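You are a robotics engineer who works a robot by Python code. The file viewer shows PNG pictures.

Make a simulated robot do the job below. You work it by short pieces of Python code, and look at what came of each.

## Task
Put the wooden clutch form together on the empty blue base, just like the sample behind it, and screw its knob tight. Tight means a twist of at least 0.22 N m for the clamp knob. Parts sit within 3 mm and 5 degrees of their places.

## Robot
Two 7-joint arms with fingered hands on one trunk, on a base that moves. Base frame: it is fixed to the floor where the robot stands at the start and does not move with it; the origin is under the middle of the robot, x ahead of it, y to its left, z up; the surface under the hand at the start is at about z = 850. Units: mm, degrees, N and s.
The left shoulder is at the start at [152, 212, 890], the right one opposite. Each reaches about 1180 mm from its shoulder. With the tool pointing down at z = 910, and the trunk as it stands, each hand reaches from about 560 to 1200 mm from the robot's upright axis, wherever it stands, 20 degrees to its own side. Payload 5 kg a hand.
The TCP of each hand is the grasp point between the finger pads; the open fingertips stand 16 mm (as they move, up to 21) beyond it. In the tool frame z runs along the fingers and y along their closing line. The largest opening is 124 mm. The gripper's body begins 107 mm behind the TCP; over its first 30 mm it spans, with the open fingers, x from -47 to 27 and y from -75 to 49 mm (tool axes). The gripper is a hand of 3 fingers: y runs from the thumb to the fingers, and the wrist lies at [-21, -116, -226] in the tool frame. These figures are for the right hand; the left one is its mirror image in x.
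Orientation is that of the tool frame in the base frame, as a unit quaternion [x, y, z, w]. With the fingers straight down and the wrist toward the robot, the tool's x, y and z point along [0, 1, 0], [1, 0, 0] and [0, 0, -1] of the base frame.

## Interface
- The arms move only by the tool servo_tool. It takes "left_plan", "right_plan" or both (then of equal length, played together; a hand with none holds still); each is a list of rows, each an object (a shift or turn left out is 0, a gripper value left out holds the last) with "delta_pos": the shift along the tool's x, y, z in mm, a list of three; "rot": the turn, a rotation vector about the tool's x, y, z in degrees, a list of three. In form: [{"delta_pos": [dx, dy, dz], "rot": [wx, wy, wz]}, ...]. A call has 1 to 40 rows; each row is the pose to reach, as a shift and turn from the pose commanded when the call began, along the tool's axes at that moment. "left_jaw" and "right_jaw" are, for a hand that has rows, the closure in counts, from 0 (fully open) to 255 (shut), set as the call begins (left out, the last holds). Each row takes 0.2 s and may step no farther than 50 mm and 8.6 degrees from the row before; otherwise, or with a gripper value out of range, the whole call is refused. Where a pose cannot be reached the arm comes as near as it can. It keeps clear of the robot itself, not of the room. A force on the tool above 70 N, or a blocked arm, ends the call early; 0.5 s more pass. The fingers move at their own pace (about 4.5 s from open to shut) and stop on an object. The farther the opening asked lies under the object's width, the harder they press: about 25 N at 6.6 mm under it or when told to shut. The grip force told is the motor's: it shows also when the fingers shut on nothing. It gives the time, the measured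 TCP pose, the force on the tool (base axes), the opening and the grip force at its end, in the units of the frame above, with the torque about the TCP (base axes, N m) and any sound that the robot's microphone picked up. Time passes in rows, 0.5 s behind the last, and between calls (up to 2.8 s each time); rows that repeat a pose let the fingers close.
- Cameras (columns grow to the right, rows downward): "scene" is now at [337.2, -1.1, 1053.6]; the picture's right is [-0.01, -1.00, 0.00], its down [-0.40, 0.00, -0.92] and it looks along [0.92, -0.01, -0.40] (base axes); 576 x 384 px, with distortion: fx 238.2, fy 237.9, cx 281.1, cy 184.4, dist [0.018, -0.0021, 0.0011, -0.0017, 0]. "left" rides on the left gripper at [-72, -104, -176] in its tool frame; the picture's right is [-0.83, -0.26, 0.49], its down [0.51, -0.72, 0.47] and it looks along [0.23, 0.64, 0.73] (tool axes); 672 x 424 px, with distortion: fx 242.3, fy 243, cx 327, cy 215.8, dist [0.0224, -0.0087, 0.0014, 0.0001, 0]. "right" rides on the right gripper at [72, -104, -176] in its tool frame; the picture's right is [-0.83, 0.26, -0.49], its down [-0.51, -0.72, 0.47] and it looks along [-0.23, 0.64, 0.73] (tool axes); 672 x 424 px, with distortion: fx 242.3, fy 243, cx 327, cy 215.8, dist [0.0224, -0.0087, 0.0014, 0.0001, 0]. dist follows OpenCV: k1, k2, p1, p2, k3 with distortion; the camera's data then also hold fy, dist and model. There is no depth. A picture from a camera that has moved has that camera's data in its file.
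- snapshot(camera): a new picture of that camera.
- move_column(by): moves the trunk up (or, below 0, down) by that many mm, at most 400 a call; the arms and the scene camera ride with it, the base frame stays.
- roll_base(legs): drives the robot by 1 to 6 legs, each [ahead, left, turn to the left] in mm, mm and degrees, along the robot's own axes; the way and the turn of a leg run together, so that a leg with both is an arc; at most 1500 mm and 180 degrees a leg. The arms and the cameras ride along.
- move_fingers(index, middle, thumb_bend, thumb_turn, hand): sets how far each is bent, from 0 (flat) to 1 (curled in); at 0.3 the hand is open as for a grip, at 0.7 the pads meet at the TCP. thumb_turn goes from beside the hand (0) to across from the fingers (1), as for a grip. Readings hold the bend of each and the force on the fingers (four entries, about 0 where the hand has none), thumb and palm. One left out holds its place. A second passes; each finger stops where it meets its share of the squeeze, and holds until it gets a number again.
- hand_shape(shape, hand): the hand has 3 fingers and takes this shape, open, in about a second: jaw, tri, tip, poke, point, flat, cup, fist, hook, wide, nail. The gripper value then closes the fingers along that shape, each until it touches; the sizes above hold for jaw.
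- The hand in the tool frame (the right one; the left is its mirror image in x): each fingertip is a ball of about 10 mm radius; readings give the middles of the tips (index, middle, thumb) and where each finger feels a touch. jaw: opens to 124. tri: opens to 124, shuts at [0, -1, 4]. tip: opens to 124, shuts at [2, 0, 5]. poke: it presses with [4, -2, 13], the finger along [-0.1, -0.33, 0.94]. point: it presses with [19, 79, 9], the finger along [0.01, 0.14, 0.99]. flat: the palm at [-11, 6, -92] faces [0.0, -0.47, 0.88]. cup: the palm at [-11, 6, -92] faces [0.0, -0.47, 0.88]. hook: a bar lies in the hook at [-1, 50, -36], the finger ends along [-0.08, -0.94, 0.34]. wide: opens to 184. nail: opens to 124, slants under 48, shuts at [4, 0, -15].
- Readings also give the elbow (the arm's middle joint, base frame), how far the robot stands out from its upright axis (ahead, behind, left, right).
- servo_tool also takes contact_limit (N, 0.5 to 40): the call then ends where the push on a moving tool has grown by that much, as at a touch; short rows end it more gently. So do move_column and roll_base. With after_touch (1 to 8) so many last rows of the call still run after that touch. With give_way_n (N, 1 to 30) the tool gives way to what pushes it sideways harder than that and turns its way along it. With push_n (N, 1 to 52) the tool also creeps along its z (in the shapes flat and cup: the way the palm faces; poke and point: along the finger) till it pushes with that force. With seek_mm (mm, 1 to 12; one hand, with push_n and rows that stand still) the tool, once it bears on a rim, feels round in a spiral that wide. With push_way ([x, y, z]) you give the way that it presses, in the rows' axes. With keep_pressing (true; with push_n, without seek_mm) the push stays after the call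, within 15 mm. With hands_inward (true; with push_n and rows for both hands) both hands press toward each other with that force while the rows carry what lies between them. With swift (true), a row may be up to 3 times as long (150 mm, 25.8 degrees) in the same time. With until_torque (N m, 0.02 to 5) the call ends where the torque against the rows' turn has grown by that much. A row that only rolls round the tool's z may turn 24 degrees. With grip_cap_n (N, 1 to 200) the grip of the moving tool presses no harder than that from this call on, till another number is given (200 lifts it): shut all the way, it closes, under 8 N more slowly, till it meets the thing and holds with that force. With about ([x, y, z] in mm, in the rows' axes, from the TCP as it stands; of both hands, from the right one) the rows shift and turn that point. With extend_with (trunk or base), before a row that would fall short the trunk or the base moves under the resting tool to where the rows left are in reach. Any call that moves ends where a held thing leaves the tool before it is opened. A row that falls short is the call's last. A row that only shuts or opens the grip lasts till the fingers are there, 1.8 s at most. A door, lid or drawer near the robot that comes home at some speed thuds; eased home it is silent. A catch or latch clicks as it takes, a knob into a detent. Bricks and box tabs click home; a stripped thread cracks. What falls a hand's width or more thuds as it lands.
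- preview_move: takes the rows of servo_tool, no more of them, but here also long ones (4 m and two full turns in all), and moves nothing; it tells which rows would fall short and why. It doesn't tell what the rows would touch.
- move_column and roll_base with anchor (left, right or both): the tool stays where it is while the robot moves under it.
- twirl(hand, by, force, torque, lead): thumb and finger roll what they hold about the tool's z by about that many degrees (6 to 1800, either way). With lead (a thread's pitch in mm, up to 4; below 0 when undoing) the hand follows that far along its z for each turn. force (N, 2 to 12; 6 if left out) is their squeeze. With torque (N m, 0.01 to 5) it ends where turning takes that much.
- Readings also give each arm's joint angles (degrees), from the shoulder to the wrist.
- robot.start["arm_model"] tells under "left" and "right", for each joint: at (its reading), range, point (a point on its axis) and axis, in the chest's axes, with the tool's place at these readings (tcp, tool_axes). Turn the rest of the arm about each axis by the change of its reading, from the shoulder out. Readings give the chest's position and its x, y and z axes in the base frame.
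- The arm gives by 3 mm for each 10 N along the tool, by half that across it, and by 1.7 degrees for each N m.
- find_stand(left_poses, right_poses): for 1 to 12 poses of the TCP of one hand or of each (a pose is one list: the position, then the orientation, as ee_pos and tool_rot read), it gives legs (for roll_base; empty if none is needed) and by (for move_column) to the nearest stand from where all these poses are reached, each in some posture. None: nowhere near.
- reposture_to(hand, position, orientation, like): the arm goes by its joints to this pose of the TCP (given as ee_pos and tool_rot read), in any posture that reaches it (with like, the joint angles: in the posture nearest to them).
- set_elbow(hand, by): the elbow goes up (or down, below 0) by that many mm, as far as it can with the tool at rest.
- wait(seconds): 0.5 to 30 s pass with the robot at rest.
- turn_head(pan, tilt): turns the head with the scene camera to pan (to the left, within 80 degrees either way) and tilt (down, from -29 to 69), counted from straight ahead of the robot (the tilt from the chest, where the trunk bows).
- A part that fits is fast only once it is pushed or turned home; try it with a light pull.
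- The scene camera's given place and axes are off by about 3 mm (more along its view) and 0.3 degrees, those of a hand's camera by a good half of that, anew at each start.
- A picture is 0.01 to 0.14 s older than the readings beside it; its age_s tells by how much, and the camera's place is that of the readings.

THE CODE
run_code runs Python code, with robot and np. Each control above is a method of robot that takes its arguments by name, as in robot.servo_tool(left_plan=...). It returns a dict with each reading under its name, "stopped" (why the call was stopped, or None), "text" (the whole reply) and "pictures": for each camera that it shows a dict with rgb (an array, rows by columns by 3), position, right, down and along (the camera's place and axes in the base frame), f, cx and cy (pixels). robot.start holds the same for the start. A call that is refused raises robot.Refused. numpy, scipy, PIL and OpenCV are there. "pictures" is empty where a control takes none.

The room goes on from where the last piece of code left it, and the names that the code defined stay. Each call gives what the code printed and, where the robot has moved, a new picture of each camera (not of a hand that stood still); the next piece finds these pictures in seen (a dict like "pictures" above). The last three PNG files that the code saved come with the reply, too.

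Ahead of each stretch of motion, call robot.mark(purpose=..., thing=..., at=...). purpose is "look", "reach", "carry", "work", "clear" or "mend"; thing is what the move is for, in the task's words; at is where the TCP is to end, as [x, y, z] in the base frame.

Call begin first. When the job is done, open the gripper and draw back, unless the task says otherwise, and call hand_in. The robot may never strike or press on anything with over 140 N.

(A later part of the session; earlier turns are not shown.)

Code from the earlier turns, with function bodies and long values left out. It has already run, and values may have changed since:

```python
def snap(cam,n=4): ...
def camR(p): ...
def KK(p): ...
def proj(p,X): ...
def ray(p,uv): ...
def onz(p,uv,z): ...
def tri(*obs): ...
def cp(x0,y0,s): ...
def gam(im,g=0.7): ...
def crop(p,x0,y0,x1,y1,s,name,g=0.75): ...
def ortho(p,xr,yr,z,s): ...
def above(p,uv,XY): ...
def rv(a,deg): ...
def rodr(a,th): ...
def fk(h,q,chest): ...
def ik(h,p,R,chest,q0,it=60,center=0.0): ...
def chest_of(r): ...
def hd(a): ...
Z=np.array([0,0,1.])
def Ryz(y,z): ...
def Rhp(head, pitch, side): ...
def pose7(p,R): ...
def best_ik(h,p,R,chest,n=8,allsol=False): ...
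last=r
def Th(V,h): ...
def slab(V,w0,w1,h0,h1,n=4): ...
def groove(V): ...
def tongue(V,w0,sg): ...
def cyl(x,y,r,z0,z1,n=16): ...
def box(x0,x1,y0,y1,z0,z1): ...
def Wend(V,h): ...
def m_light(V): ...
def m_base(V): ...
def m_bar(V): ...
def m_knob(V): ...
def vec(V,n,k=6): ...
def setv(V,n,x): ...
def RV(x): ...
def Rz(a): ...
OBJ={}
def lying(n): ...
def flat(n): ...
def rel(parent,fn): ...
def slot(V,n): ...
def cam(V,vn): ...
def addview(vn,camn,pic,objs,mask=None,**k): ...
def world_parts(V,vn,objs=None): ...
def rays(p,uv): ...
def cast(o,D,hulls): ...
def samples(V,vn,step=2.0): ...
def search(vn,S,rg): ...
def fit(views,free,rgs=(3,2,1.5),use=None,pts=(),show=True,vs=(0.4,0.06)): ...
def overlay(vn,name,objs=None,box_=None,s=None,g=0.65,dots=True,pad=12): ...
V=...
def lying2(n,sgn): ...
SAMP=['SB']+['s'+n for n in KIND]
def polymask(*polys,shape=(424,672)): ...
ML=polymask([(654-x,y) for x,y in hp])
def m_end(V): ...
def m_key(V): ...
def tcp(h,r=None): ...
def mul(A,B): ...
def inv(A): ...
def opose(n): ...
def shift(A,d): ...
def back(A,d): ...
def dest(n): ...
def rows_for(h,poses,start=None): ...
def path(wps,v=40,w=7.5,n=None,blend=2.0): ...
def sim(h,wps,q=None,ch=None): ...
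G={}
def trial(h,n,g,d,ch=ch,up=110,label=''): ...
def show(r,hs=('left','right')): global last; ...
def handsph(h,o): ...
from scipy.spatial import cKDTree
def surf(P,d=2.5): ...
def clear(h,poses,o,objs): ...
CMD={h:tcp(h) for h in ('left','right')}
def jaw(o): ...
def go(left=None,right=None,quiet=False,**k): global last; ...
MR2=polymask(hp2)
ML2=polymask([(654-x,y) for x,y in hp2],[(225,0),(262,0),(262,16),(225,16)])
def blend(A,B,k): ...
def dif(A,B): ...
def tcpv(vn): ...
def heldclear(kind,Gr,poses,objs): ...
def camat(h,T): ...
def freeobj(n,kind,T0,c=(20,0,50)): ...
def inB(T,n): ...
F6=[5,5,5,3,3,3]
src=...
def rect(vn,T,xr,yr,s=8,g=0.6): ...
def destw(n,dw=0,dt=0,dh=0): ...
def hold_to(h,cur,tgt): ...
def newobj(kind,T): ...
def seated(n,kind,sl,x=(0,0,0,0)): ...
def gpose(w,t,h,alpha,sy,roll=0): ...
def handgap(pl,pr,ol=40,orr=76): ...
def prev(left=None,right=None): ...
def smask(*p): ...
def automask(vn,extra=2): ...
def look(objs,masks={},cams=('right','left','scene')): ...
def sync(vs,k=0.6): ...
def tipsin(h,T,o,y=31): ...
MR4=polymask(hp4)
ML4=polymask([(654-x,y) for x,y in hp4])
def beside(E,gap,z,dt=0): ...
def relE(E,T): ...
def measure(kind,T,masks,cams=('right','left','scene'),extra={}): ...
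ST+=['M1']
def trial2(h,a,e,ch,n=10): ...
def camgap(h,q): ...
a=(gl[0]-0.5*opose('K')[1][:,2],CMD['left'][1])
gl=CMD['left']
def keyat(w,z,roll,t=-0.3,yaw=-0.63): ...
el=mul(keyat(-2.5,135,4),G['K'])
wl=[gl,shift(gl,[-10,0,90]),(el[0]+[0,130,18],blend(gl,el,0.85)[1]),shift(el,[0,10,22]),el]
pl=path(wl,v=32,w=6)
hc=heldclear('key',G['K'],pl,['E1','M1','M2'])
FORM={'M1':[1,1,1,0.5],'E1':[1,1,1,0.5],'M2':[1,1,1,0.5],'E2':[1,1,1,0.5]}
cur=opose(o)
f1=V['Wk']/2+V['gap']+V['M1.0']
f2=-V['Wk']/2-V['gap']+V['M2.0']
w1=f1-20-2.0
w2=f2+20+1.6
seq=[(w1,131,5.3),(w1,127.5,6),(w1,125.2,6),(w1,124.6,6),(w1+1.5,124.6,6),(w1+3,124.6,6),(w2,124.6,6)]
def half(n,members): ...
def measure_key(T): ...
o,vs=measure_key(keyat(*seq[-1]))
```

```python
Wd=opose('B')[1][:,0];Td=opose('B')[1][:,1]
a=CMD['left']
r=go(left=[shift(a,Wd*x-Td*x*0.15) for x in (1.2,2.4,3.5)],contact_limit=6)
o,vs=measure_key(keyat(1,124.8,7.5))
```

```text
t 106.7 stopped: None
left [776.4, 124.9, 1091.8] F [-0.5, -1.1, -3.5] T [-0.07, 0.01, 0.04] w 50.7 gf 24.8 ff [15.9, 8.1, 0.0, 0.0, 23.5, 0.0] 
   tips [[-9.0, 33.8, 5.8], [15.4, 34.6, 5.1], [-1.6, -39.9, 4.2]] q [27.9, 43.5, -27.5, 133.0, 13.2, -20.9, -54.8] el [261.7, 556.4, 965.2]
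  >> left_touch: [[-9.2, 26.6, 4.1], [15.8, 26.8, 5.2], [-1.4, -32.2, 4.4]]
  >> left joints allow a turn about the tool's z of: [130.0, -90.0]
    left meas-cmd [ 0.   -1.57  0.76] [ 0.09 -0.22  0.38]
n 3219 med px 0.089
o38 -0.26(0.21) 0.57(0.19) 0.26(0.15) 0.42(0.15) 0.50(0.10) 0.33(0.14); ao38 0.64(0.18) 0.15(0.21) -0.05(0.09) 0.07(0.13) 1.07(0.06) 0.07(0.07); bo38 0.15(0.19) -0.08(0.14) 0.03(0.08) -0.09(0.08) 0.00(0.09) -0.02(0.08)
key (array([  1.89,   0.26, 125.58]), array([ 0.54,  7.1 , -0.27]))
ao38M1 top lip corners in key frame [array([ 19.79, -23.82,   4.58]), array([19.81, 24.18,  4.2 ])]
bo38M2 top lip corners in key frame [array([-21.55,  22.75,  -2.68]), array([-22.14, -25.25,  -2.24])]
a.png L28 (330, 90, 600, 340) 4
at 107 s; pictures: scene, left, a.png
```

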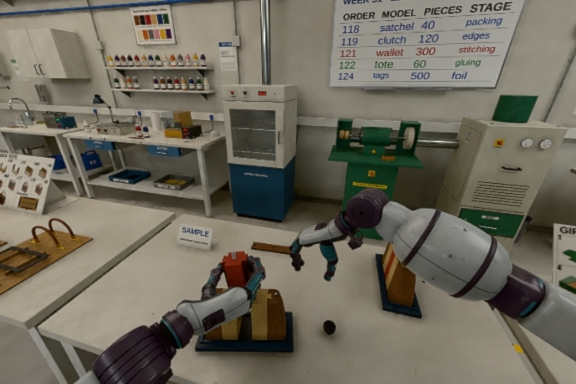

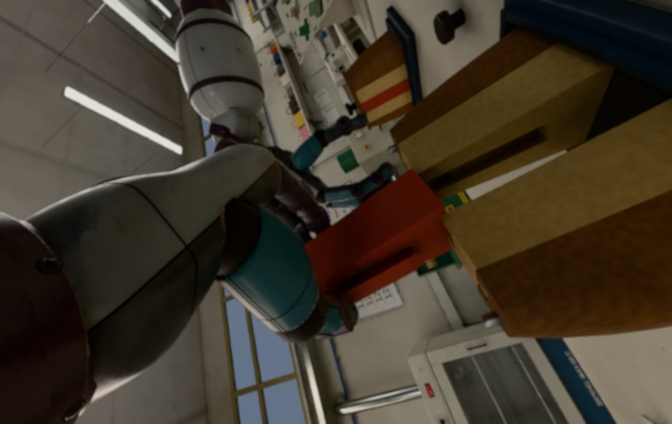

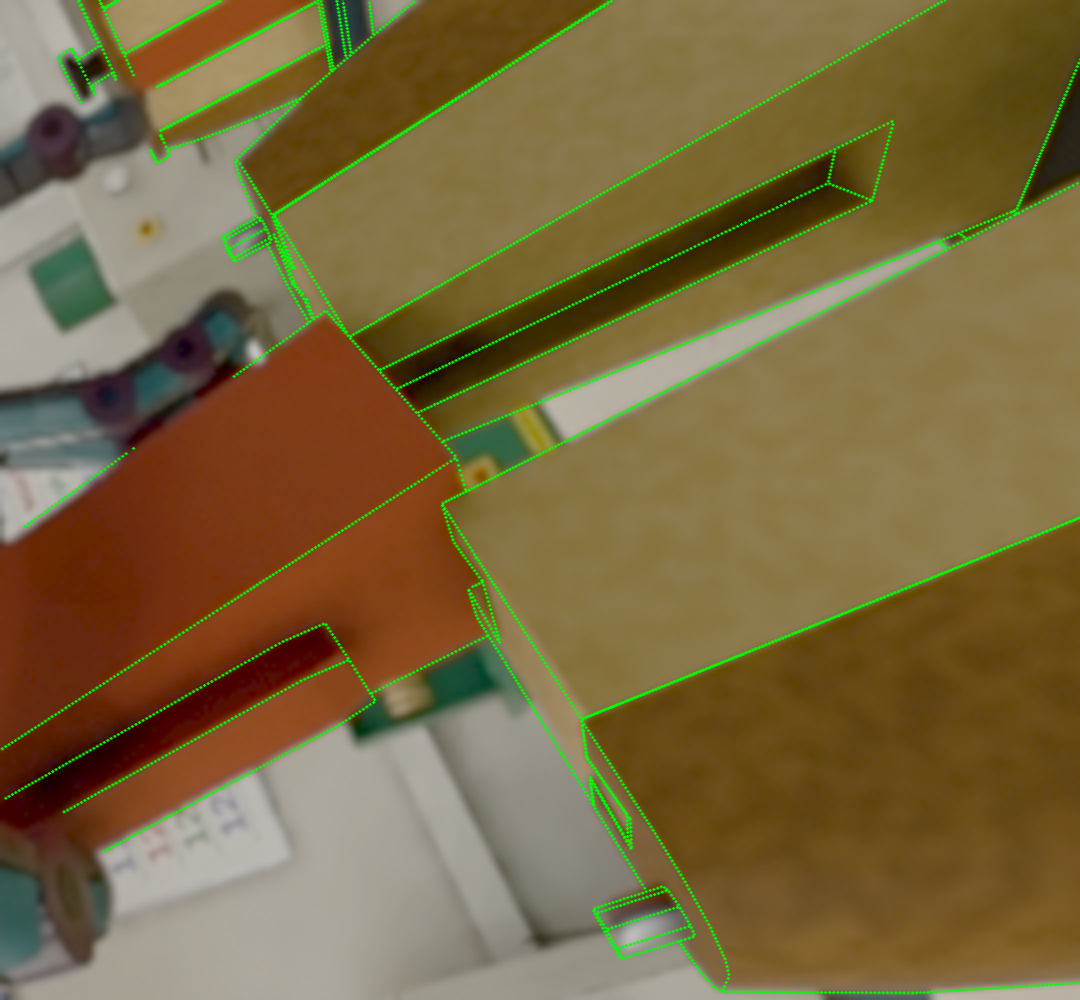

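```python
sync(vs,0.4);cur=opose(o)
seq=[(1.9,123.5,6),(1.9,121.5,4.6),(1.9,119,3.2),(1.8,116,1.9),(1.4,112,0.9),(0.8,107,0.4),(0.3,102.5,0.2),(0.0,99.5,0.1)]
r=go(left=[hold_to('left',cur,keyat(*s,t=-0.1)) for s in seq],contact_limit=7)
o,vs=measure_key(mul(mul(CMD['left'],inv(hold_to('left',cur,cur))),keyat(*seq[-1])))
```

```text
t 108.7 stopped: None
left [774.3, 112.7, 1065.6] F [-0.5, -0.1, -2.1] T [-0.09, -0.02, 0.02] w 50.7 gf 25.2 ff [16.1, 9.0, 0.1, 0.0, 23.9, 0.0] 
   tips [[-8.8, 34.3, 4.9], [15.4, 34.6, 5.1], [-1.1, -40.2, 4.1]] q [29.4, 43.7, -31.6, 132.0, 11.9, -23.2, -59.7] el [273.2, 555.9, 970.1]
  >> left_touch: [[-9.0, 27.3, 5.0], [15.2, 27.1, 4.7], [-1.4, -31.7, 4.0]]
  >> left joints allow a turn about the tool's z of: [120.0, -100.0]
    left meas-cmd [-0.86  0.82 -0.48] [-0.05  0.01  0.04]
n 2836 med px 0.084
o43 -0.13(0.21) 0.78(0.22) 0.04(0.16) 0.74(0.13) 0.13(0.10) 0.24(0.19); ao43 1.71(0.20) 0.08(0.23) -0.05(0.09) -0.20(0.14) 0.35(0.05) -0.25(0.07); bo43 -0.12(0.20) 0.01(0.16) 0.03(0.09) -0.15(0.09) 0.05(0.11) 0.03(0.09)
key (array([ 1.42, -0.1 , 99.99]), array([ 0.15, -0.64, -0.39]))
ao43M1 top lip corners in key frame [array([ 20.34, -22.35,  26.29]), array([20.51, 25.65, 25.99])]
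bo43M2 top lip corners in key frame [array([-21.18,  23.42,  25.88]), array([-21.58, -24.58,  26.14])]
a.png L29 (330, 90, 600, 340) 4
at 109 s; pictures: scene, left, a.png
```

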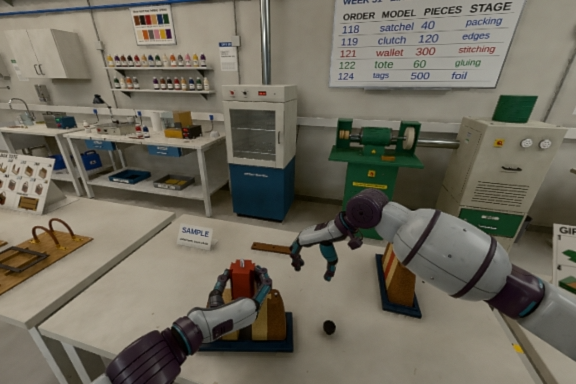

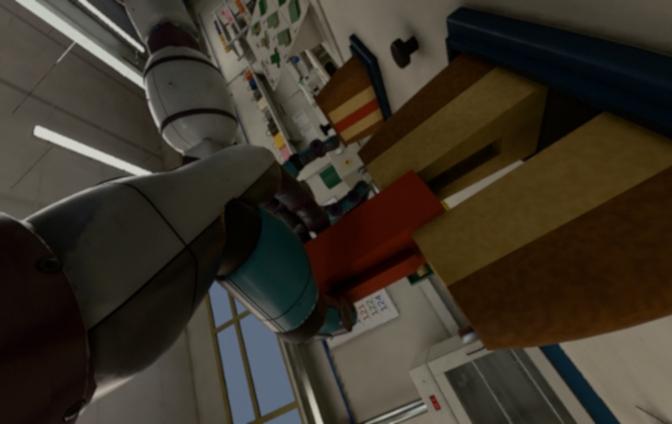

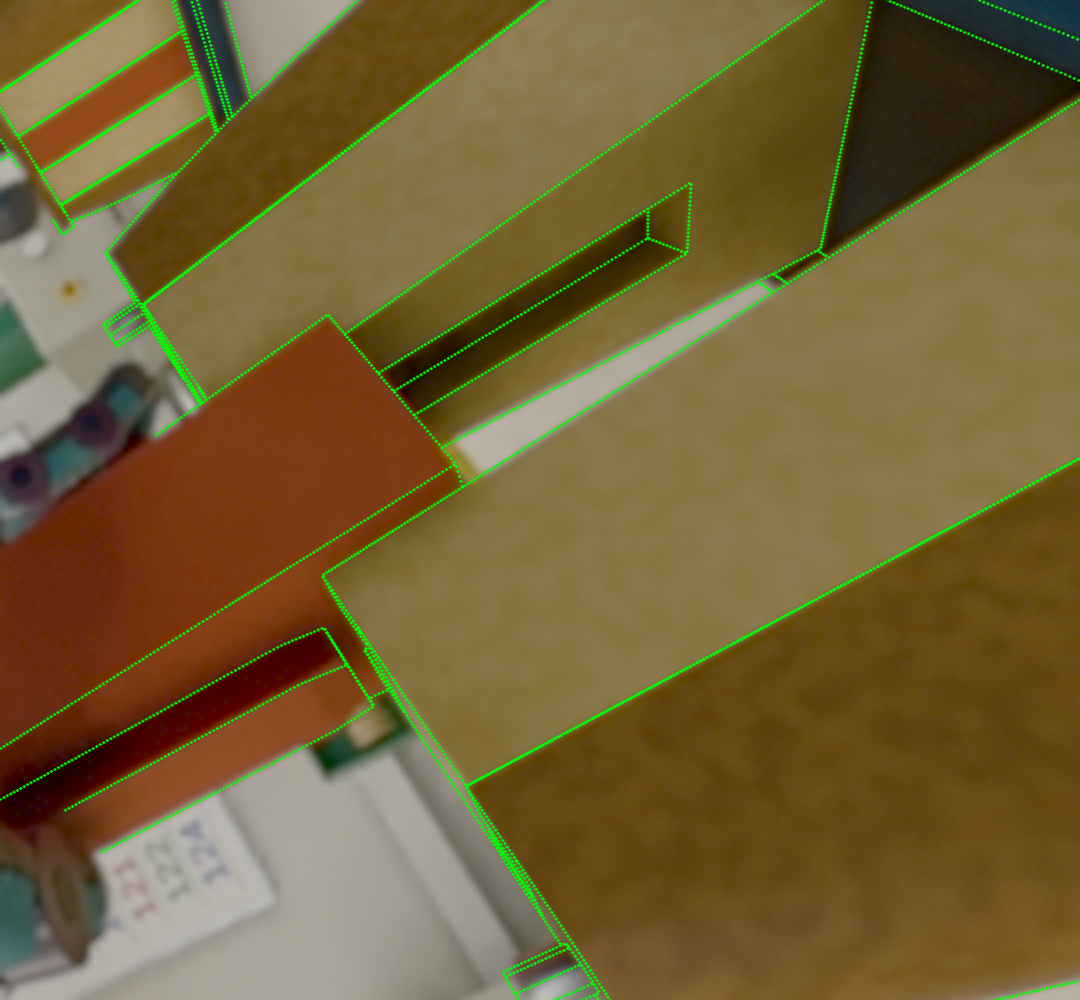

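```python
sync(vs,0.4);cur=opose(o)
print(tipsin('left',CMD['left'],cur,37))
zs=(98,96,94,92,90,87,84,80,75,70,65,60,55,51,48,47)
pl=[hold_to('left',cur,keyat(0.4,z,0,t=0.3 if z>88 else 0,yaw=-0.5)) for z in zs]
print(clear('left',pl[-1:],52,list(FORM)))
r=go(left=pl,contact_limit=7)
o,vs=measure_key(mul(mul(CMD['left'],inv(pl[-1])),keyat(0.4,47,0,0)))
```

```text
[[-39.51  -0.33  92.1 ]
 [-39.84  -0.19 115.99]
 [ 34.37   0.64 101.51]]
{'M1': (11.6, 0, [-0.0, -32.0, -20.0]), 'E1': (24.1, 0, [-0.0, -36.0, 6.0]), 'M2': (3.4, 0, [-8.0, 45.0, -16.0]), 'E2': (6.7, 0, [-7.0, 49.0, -24.0])}
t 112.3 stopped: None
left [774.1, 111.1, 1013.7] F [-1.0, -0.9, -0.3] T [-0.08, 0.05, 0.08] w 50.8 gf 24.7 ff [15.5, 9.5, 0.0, 0.0, 24.5, 0.0] 
   tips [[-8.8, 34.3, 4.9], [15.4, 34.6, 5.1], [-0.2, -39.3, 4.2]] q [25.1, 41.8, -31.9, 127.8, 8.5, -17.1, -60.5] el [249.5, 545.2, 953.0]
  >> left_touch: [[-8.1, 26.0, 5.1], [15.5, 26.8, 6.0], [0.2, -31.9, 4.3]]
  >> left joints allow a turn about the tool's z of: [130.0, -110.0]
    left meas-cmd [-0.44 -1.09  0.21] [-0.05  0.17  0.27]
n 2397 med px 0.082
o48 -0.09(0.24) 0.11(0.27) 1.27(0.18) 0.33(0.17) 0.32(0.16) 0.14(0.29); ao48 1.55(0.10) -0.40(0.25) 0.06(0.08) -0.07(0.18) -0.05(0.05) 0.20(0.09); bo48 0.41(0.19) -0.55(0.19) 0.04(0.09) -0.13(0.10) 0.09(0.15) 0.88(0.13)
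key (array([ 0.78,  0.34, 48.86]), array([ 0.33, -0.31, -0.49]))
ao48M1 top lip corners in key frame [array([ 20.3 , -23.85,  77.05]), array([20.  , 24.15, 76.71])]
bo48M2 top lip corners in key frame [array([-20.19,  24.08,  76.76]), array([-19.8 , -23.92,  77.14])]
a.png L30 (330, 90, 600, 340) 4
at 112 s; pictures: scene, left, a.png
```

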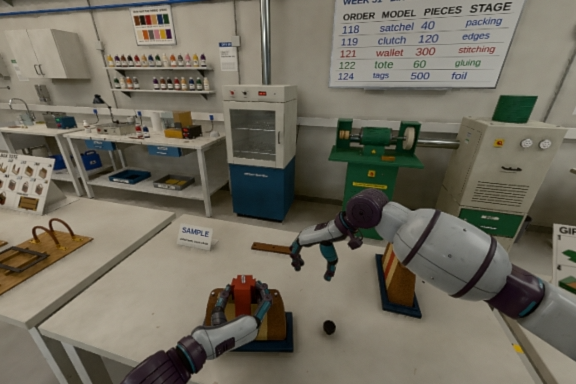

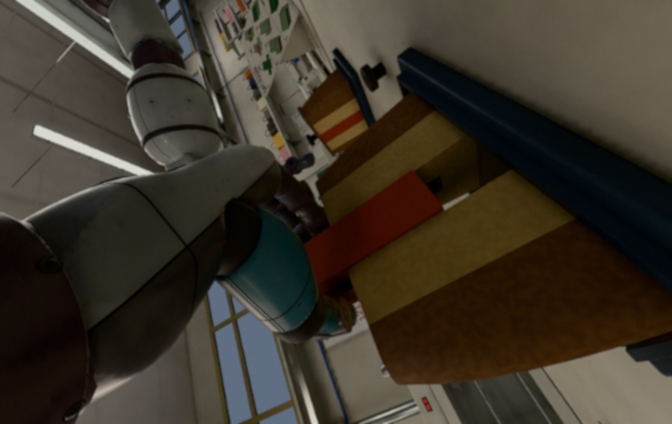

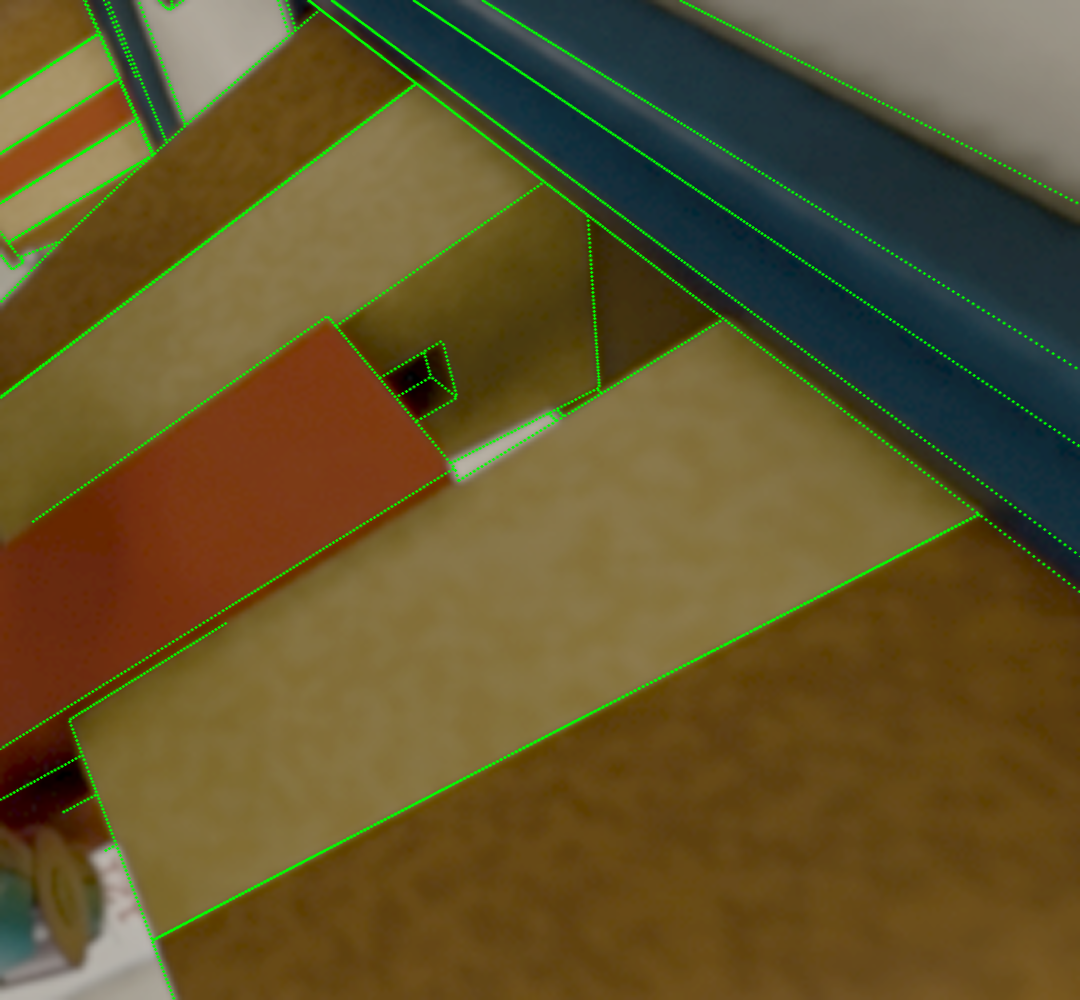

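```python
sync(vs,0.4)
a=shift(CMD['left'],[0,0,-1.5])
robot.mark(purpose='clear',thing='red key of the clutch form',at=list(map(float,a[0])))
r=go(left=[a]*3,left_jaw=jaw(68))
```

```text
t 113.4 stopped: None
left [774.4, 112.9, 1012.2] F [-0.5, 0.3, 0.1] T [0.01, -0.02, -0.01] w 64.1 gf 0.1 ff [0.2, 0.0, 0.0, 0.0, 0.1, 0.0] 
   tips [[-9.5, 41.1, 5.2], [15.4, 42.3, 5.0], [0.3, -45.7, 3.9]] q [25.1, 42.0, -31.9, 127.7, 8.5, -16.9, -60.5] el [247.4, 545.4, 954.6]
  >> left_mean force: [-0.24, -0.28, -0.1]
  >> right_mean force: [0.16, -0.03, 0.09]
  >> left joints allow a turn about the tool's z of: [160.0, -110.0]
    left meas-cmd [-0.23  0.97  0.17] [-0.04  0.03  0.01]
at 113 s; pictures: scene, left
```

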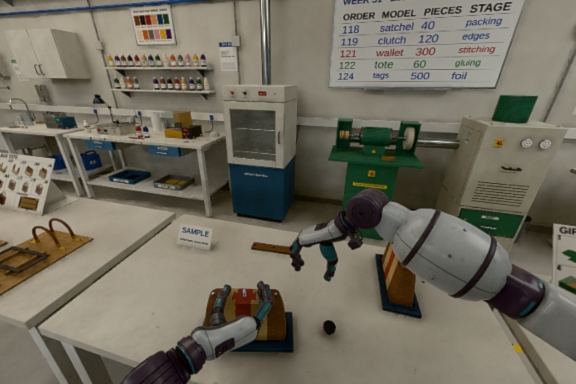

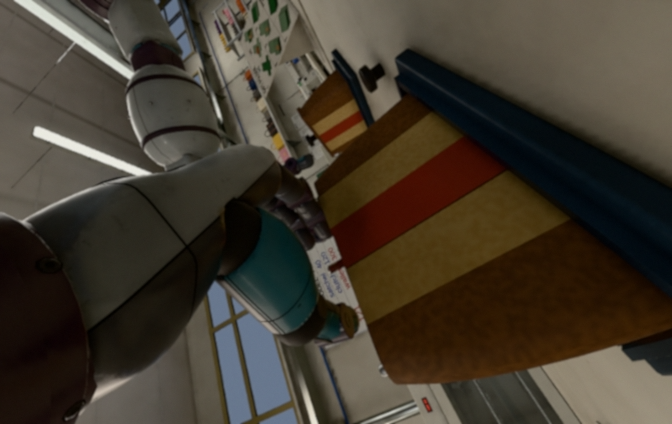

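```python
seated('K1','key','K',(0.5,0,-0.4,0.7));ST+=['K1'];FORM['K1']=[1,1,1,2]
setv(V,'M1',[0.5,0,-0.2,0.6]);setv(V,'E1',[0.5,-0.3,0.2,0.6]);setv(V,'M2',[0.3,-0.1,0,0.6]);setv(V,'E2',[0.1,-0.2,-0.2,0.7])
vs=look(ST,dict(right=MR2|MR4,left=ML4|ML2))
fit(vs,FORM,rgs=(3,2,1.5,1.2));sync(vs,0.4)
overlay(vs[0],'a.png',list(FORM),g=0.5);
pb,Rb=opose('bar')
gb=(pb+[0,0,15],Ryz(hd(V['bar.2']-90),-Z));preb=shift(gb,[0,0,22])
gk=(opose('knob')[0]+[0,0,21.5+4.3],Ryz(hd(60),-Z));prek=shift(gk,[0,0,35])
wl=[CMD['left'],shift(CMD['left'],[0,0,60]),(np.array([1020,110,1040.]),blend(CMD['left'],gb,0.75)[1]),shift(preb,[0,0,25]),preb]
sim('left',wl+[gb])
pl=path(wl,v=34,w=6.5);pr=path([CMD['right'],shift(prek,[0,0,50]),prek],v=20,n=len(pl)-8);pr+=[pr[-1]]*8
print(len(pl),clear('left',pl,66,list(FORM)+['bar']),clear('right',pr,66,['E2','B','knob','sEm','sbar']),handgap(pl,pr,66,66))
def armclear(h,poses,objs,q=None):
    q=np.array(last[h+'_joint angles'] if q is None else q,float);T=cKDTree(np.vstack([surf(P,5) for _,i,P in world_parts(V,'S0',objs)]));out=[]
    for p,R in poses:
        q,err,m,pts=ik(h,p,R,chest_of(last),q,10);s=np.linspace(0,1,12)[:,None];out.append(int(T.query(pts[3]+(pts[5]-pts[3])*s)[0].min()-75))
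    return out,q.round()
print(armclear('left',pl+[gb],list(FORM)),armclear('right',pr+[gk],list(FORM)+SAMP))
prev(pl+[gb],pr+[gk])
```

```text
n 2443 med px 0.076
M1 0.78(0.21) -0.31(0.20) 0.05(0.25) 0.60(0.14); E1 0.62(0.09) -0.01(0.23) -0.07(0.11) 0.56(0.12); M2 0.47(0.19) 0.02(0.16) 0.20(0.18) 0.27(0.29); E2 0.01(0.18) -0.20(0.13) -0.90(0.20) 1.10(0.28); K1 0.18(0.26) 0.05(0.25) -0.25(0.57) 0.63(0.17)
a.png R31 (171, 65, 272, 260) 5
1 err 0.0 margin 12 [ 30.  44. -32. 132.  12. -23. -58.] elbow [276. 559. 971.] wrist [ 554.  237. 1094.]
2 err 0.0 margin 13 [ 62.  11. -24.  93.  13. -76.  -9.] elbow [521. 314. 990.] wrist [ 852.  140. 1229.]
3 err 0.0 margin 24 [ 80.   1. -31.  42.  22. -61.   8.] elbow [ 610.  225. 1110.] wrist [1031.   91. 1137.]
4 err 0.0 margin 24 [ 80.   1. -33.  39.  24. -58.   8.] elbow [ 609.  225. 1108.] wrist [1031.   91. 1112.]
5 err 0.0 margin 24 [ 80.   1. -35.  37.  26. -55.   8.] elbow [ 608.  224. 1108.] wrist [1031.   91. 1090.]
24 {'M1': (19.4, 0, [-0.0, -38.0, -20.0]), 'E1': (26.7, 0, [-0.0, -43.0, 6.0]), 'M2': (11.3, 0, [-8.0, 50.0, -16.0]), 'E2': (11.7, 0, [-7.0, 52.0, -24.0]), 'K1': (16.0, 0, [-9.0, 43.0, 7.0]), 'bar': (20.4, 23, [16.0, 43.0, 7.0]), 'table': (19.4, 23, [-9.0, 43.0, 7.0])} {'knob': (27.4, 15, [0.0, -43.0, 6.0]), 'table': (43.2, 15, [9.0, 43.0, 7.0])} [103, 102, 99, 95, 89, 85, 89, 96, 107, 124, 143, 162, 162, 161, 166, 173, 173, 169, 166, 170, 180, 191, 193, 191]
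([139, 146, 150, 146, 137, 129, 122, 117, 112, 106, 98, 90, 82, 73, 67, 60, 51, 39, 25, 17, 12, 14, 15, 12, 2], array([ 76.,  -8.,  -5.,  37.,   2., -57.,  -3.])) ([192, 191, 190, 188, 187, 186, 184, 182, 181, 179, 173, 166, 159, 152, 147, 145, 145, 145, 145, 145, 145, 145, 145, 145, 125], array([ 64.,  51., -59., 107.,  72., -56., -14.]))
every row is in reach
at 113 s; pictures: scene, a.png
```

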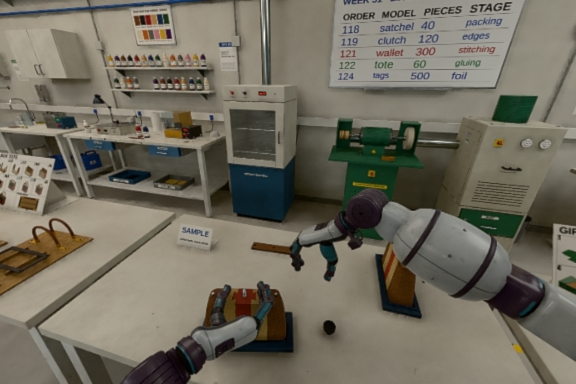

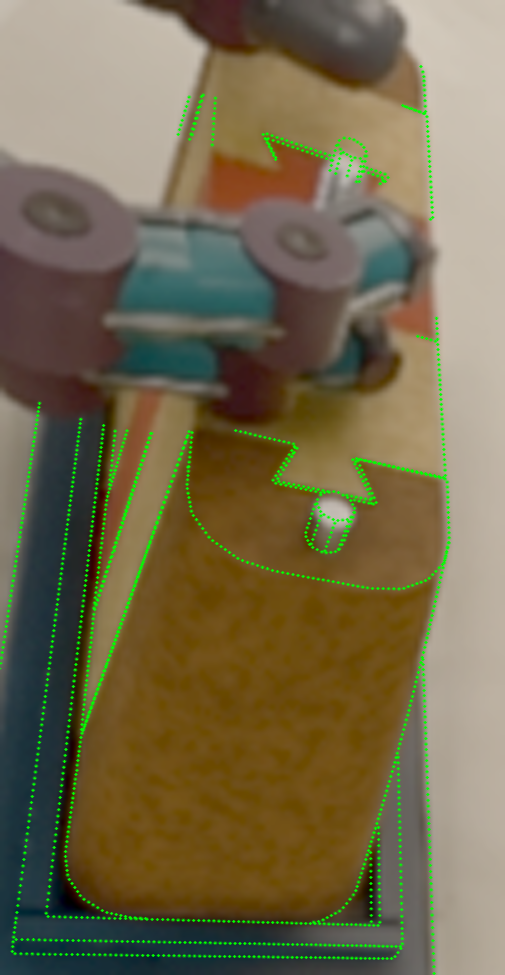

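```python
hi=(np.array([1040,95,1040.]),blend(CMD['left'],gb,0.92)[1])
wl=[CMD['left'],shift(CMD['left'],[0,0,65]),hi]
pl=path(wl,v=34,w=7);pr=path([CMD['right'],shift(prek,[0,0,50]),prek],v=20,n=len(pl))
print(len(pl),clear('left',pl[3:],66,list(FORM)),armclear('left',pl,list(FORM)),min(handgap(pl,pr,66,66)))
if prev(pl,pr):
    robot.mark(purpose='reach',thing='top bar of the clutch form',at=list(map(float,gb[0])))
    r=go(pl,pr,left_jaw=jaw(62),right_jaw=jaw(58))
```

```text
19 {'K1': (45.5, 2, [-0.0, -30.0, -57.0])} ([139, 146, 153, 150, 142, 136, 131, 127, 121, 113, 105, 95, 86, 78, 70, 65, 62, 60, 60], array([ 65.,  -5.,  -7.,  81.,   3., -86., -10.])) 79
every row is in reach
t 117.7 stopped: None
left [1038.0, 92.9, 1043.1] F [0.1, 0.1, -0.9] T [0.03, 0.01, 0.0] w 59.8 gf 0.0 ff [0.0, 0.0, 0.0, 0.0, 0.1, 0.0] 
   tips [[-8.0, 40.8, 4.6], [14.8, 40.2, 4.2], [0.2, -41.3, 4.3]] q [71.1, 12.0, -29.7, 81.3, 22.1, -82.0, 8.8] el [566.2, 322.0, 1051.9]
right [774.9, -119.6, 910.5] F [0.1, 0.2, 0.2] T [0.02, 0.0, 0.0] w 57.4 gf 0.0 ff [0.0, 0.0, 0.1, 0.0, 0.0, 0.0] 
   tips [[7.4, 38.4, 4.7], [-15.6, 39.6, 5.0], [-0.5, -38.7, 4.3]] q [65.9, 51.9, -57.3, 109.3, 73.4, -58.6, -13.1] el [417.6, -541.8, 1112.3]
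  >> left joints allow a turn about the tool's z of: [100.0, -130.0]
  >> right joints allow a turn about the tool's z of: [160.0, -170.0]
    left meas-cmd [-2.  -2.1  3.1] [ 0.01  0.2  -0.17]
    right meas-cmd [-0.55 -0.63  0.27] [ 0.28  0.16 -0.02]
at 118 s; pictures: scene, right, left
```

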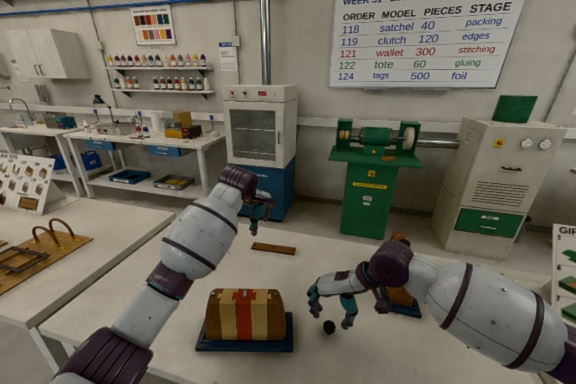

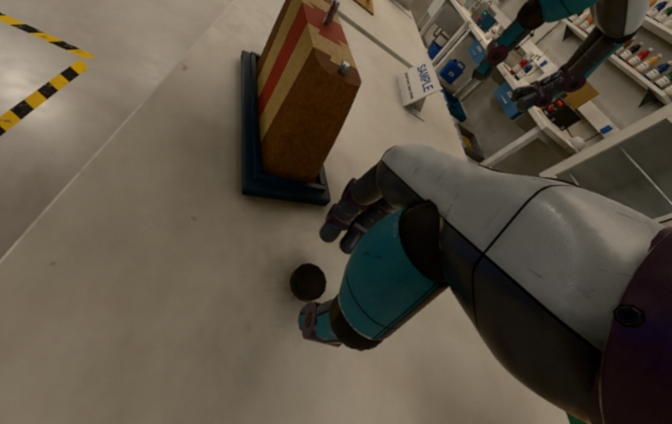

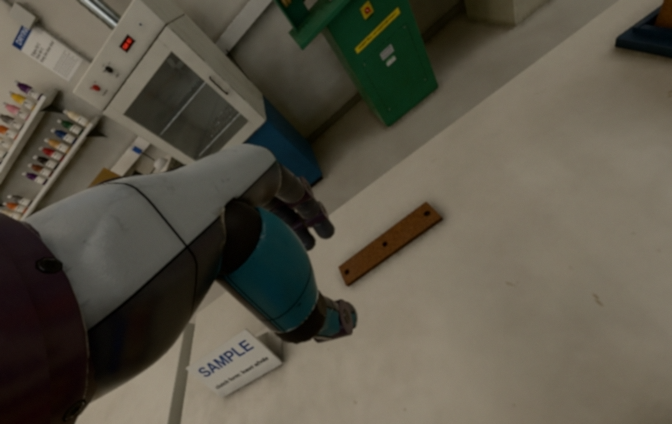

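```python
MRk=MR2|MR4|polymask([(318,235),(335,200),(360,240),(345,256),(335,245)]);MLk=np.roll(MRk[:,::-1],-17,1)|ML2
vs=look(ST,dict(right=MRk,left=MLk))
fit(vs,{},rgs=(3,2,1.5),show=2)
fit(vs+['R31','L31'],{**FORM,'bar':[1,1,1],'knob':[1,1],'kr':1,'kh':1},rgs=(2,1.5,1.2));sync(vs,0.8)
V['hs']=24
overlay(vs[0],'a.png',box_=(280,0,380,100),g=0.5,s=9);overlay(vs[0],'b.png',['knob'],g=0.4,s=10)
pb,Rb=opose('bar');gb=(pb+[0,0,15],Ryz(hd(V['bar.2']-90),-Z));preb=shift(gb,[0,0,60])
q0=np.array(last['left_joint angles']);ch=chest_of(last)
q,err,m,pts=ik('left',preb[0],preb[1],ch,[88,12,-70,42,50,-50,25],40);print(q,err,pts[3])
T=cKDTree(np.vstack([surf(P,5) for _,i,P in world_parts(V,'S0',list(FORM))]))
for s in np.linspace(0,1,7):
    p,R,pts,_=fk('left',q0+(q-q0)*s,ch);print(p.round(),R[:,2],int(T.query(pts[3]+(pts[5]-pts[3])*np.linspace(0,1,12)[:,None])[0].min()-75))
print(armclear('left',[preb,gb],list(FORM),q))
```

```text
n 1674 med px 0.137
v_R32 0.57(0.21) -0.52(0.27) 0.84(0.20) -0.18(0.05) -0.06(0.04) -0.03(0.03); v_L32 -0.01(0.47) 0.05(0.54) 0.03(0.45) -0.03(0.07) 0.02(0.07) -0.06(0.03); v_S32 0.02(0.60) 0.06(0.55) 0.06(0.49) -0.00(0.04) -0.02(0.05) -0.06(0.05)
n 3733 med px 0.088
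M1 0.86(0.16) 0.26(0.13) -0.19(0.17) 0.70(0.12); E1 0.81(0.11) 0.43(0.17) -0.07(0.10) 0.69(0.12); M2 0.45(0.16) 0.16(0.11) 0.18(0.13) 0.54(0.15); E2 -0.08(0.15) -0.03(0.11) -0.85(0.20) 0.96(0.17); K1 0.61(0.17) 0.37(0.11) 0.69(0.18) 0.80(0.14); bar 1138.66(0.50) 43.93(0.43) 77.17(0.13); knob 775.56(0.16) -119.36(0.17); kr 17.61(0.08); kh 26.76(0.29)
a.png R32 (280, 0, 380, 100) 9
b.png R32 (277, 250, 338, 311) 10
[ 90.82   9.65 -69.51  42.76  52.17 -53.15  22.26] 7.407431781121053e-13 [ 634.02  285.95 1179.66]
[1039.   94. 1041.] [ 0.11  0.08 -0.99] 83
[1052.   54. 1016.] [ 0.08  0.06 -1.  ] 76
[1065.   26.  991.] [ 0.05  0.04 -1.  ] 73
[1078.   11.  967.] [ 0.02  0.03 -1.  ] 72
[1094.    9.  946.] [-0.    0.02 -1.  ] 75
[1114.   20.  931.] [-0.01  0.01 -1.  ] 82
[1139.   44.  924.] [-0. -0. -1.] 93
([93, 54], array([ 88.,   7., -70.,  37.,  52., -48.,  20.]))
at 118 s; pictures: a.png, b.png
```

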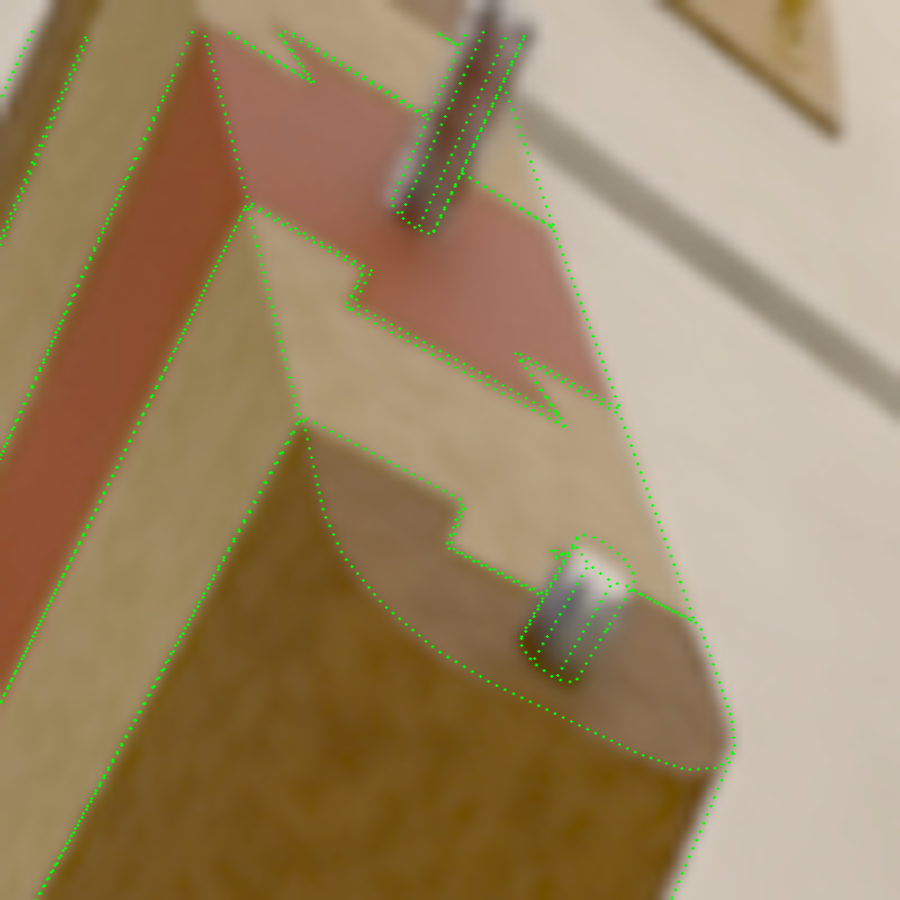

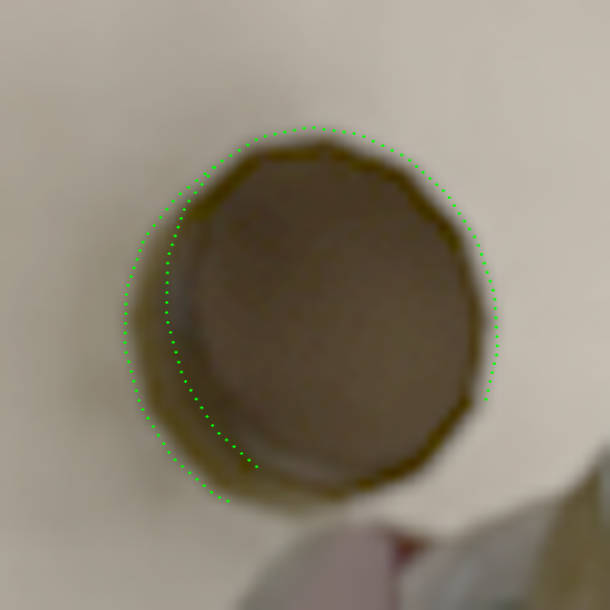

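```python
src=src.replace("cyl(0,0,3,V['H']","cyl(0,0,4,V['H']");exec(src);V['hp']=9
r=robot.reposture_to(hand='left',position=pose7(*preb)[:3],orientation=pose7(*preb)[3:],like=list(map(float,q)));show(r,['left'])
CMD['left']=preb
vs=look(ST,dict(left=MLk),cams=('left','scene'))
fit(vs,{},rgs=(3,2,1.5),show=2);print(dif(tcpv(vs[0]),CMD['left']),dif(tcp('left'),CMD['left']))
overlay(vs[0],'a.png',['bar'],g=0.5);
```

```text
t 119.7 stopped: None
left [1138.5, 43.7, 924.4] F [0.0, -0.1, 0.1] T [0.02, -0.02, -0.03] w 59.8 gf 0.1 ff [0.0, 0.1, 0.0, 0.0, 0.0, 0.0] 
   tips [[-8.0, 40.8, 4.6], [14.8, 40.2, 4.2], [0.2, -41.3, 4.3]] q [90.8, 9.7, -69.4, 43.0, 52.0, -53.2, 22.2] el [632.7, 286.8, 1179.6]
n 740 med px 0.133
v_L33 -0.17(0.50) 0.83(0.46) 1.19(0.52) -0.13(0.10) -0.07(0.10) -0.03(0.08); v_S33 -0.08(0.60) -0.07(0.56) -0.16(0.49) -0.01(0.04) -0.04(0.05) -0.08(0.05)
(array([ 1.11, -0.36, -0.46]), array([ 0.09, -0.14, -0.08])) (array([-0.16, -0.23, -0.03]), array([ 0.07, -0.09, -0.24]))
a.png L33 (307, 216, 464, 323) 9
at 120 s; pictures: scene, left, a.png
```

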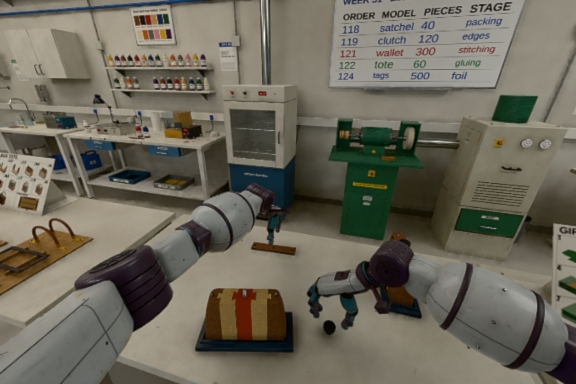

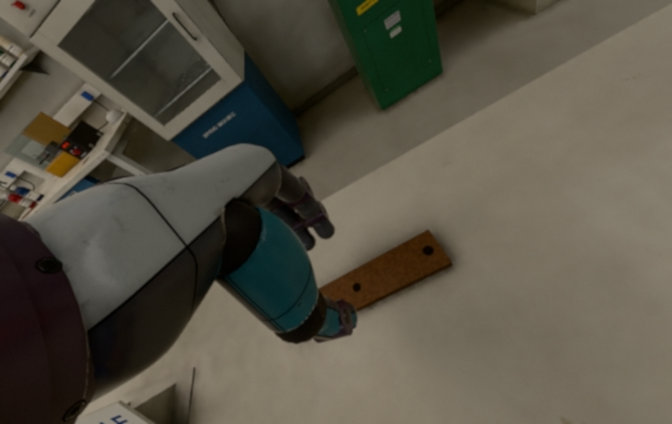

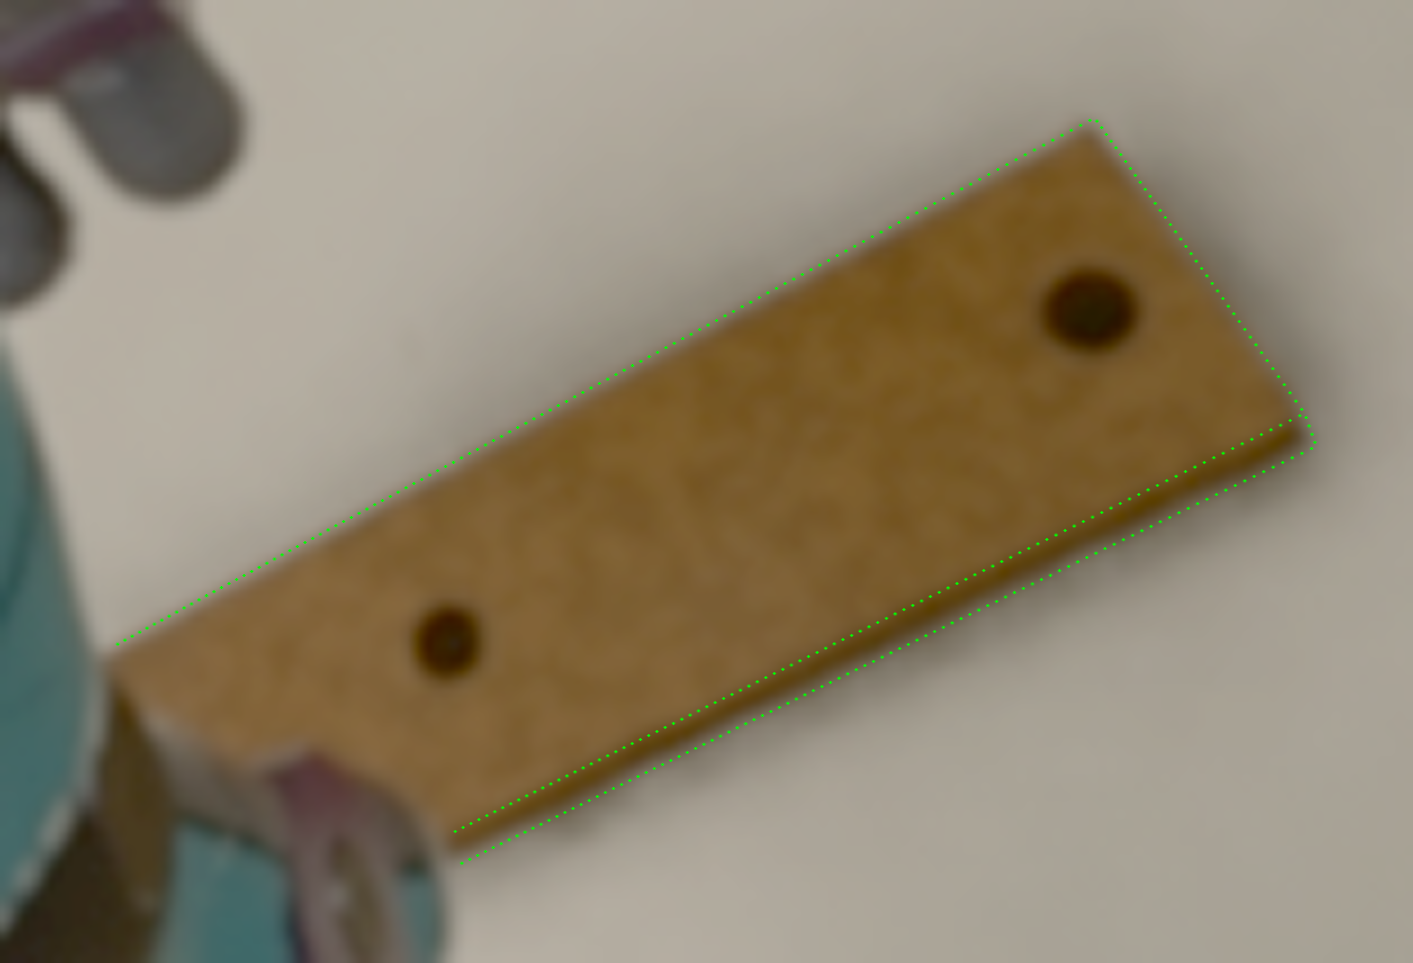

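```python
sync(vs,0.5)
gb=(pb+Rb[:,0]*14+hd(V['bar.2']-90)*1+[0,0,15],Ryz(hd(V['bar.2']-90),-Z))
pl=path([CMD['left'],shift(gb,[0,0,20]),shift(gb,[0,0,7])],v=18)
r=go(left=pl,quiet=True)
r=go(left=[shift(gb,[0,0,z]) for z in (4,2,0.5,-1,-2,-3,-4,-5)],contact_limit=3)
```

```text
t 122.6 stopped: stopped in row 4 (left hand): the force on the tool changed by as much as was asked; the commanded pose now lies on the row's line, as far along as the tool got
left [1142.0, 58.3, 866.6] F [-0.3, -1.0, -0.4] T [0.02, 0.02, -0.03] w 61.5 gf 0.0 ff [0.1, 0.3, 0.0, 0.0, 0.3, 0.0] 
   tips [[-8.0, 40.8, 4.6], [15.5, 41.7, 5.1], [0.2, -41.3, 4.3]] q [87.9, 7.7, -68.2, 36.4, 51.8, -47.9, 18.0] el [629.6, 270.3, 1158.3]
  >> left joints allow a turn about the tool's z of: [20.0, -50.0]
  >> stopped in row 4 (left hand): the force on the tool changed by as much as was asked; the commanded pose now lies on the row's line, as far along as the tool got
    left meas-cmd [-0.75  0.94  7.17] [ 0.07 -0.09 -0.24]
at 123 s; pictures: scene, left
```

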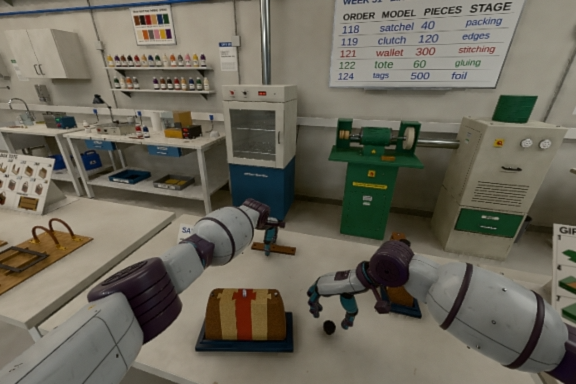

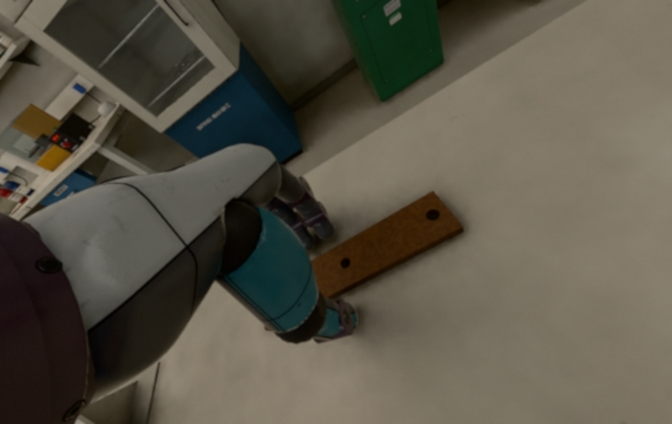

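```python
CMD['left']=blend(shift(gb,[0,0,1.5]),tcp('left'),0.4)
r=go(left=[CMD['left']]*8,left_jaw=255,push_n=3,grip_cap_n=14)
```

```text
t 125.8 stopped: None
left [1141.6, 57.5, 867.5] F [0.8, 0.3, 3.1] T [-0.01, 0.02, 0.01] w 33.9 gf 14.4 ff [8.5, 4.8, 0.0, 0.1, 12.6, 0.0] 
   tips [[-9.0, 25.0, 5.5], [16.4, 24.1, 4.0], [0.2, -29.5, 2.5]] q [87.8, 7.8, -68.1, 36.6, 51.7, -48.0, 18.2] el [625.5, 273.3, 1154.9]
  >> left_mean force: [-0.24, -0.12, 2.94]
  >> left_touch: [[-8.8, 17.7, 6.6], [15.6, 16.9, 5.7], [0.5, -23.0, 6.7]]
  >> right_mean force: [0.15, -0.13, -0.05]
  >> left joints allow a turn about the tool's z of: [20.0, -50.0]
    left meas-cmd [-0.85 -0.24  1.3 ] [ 0.04 -0.05 -0.15]
at 126 s; pictures: scene, left
```

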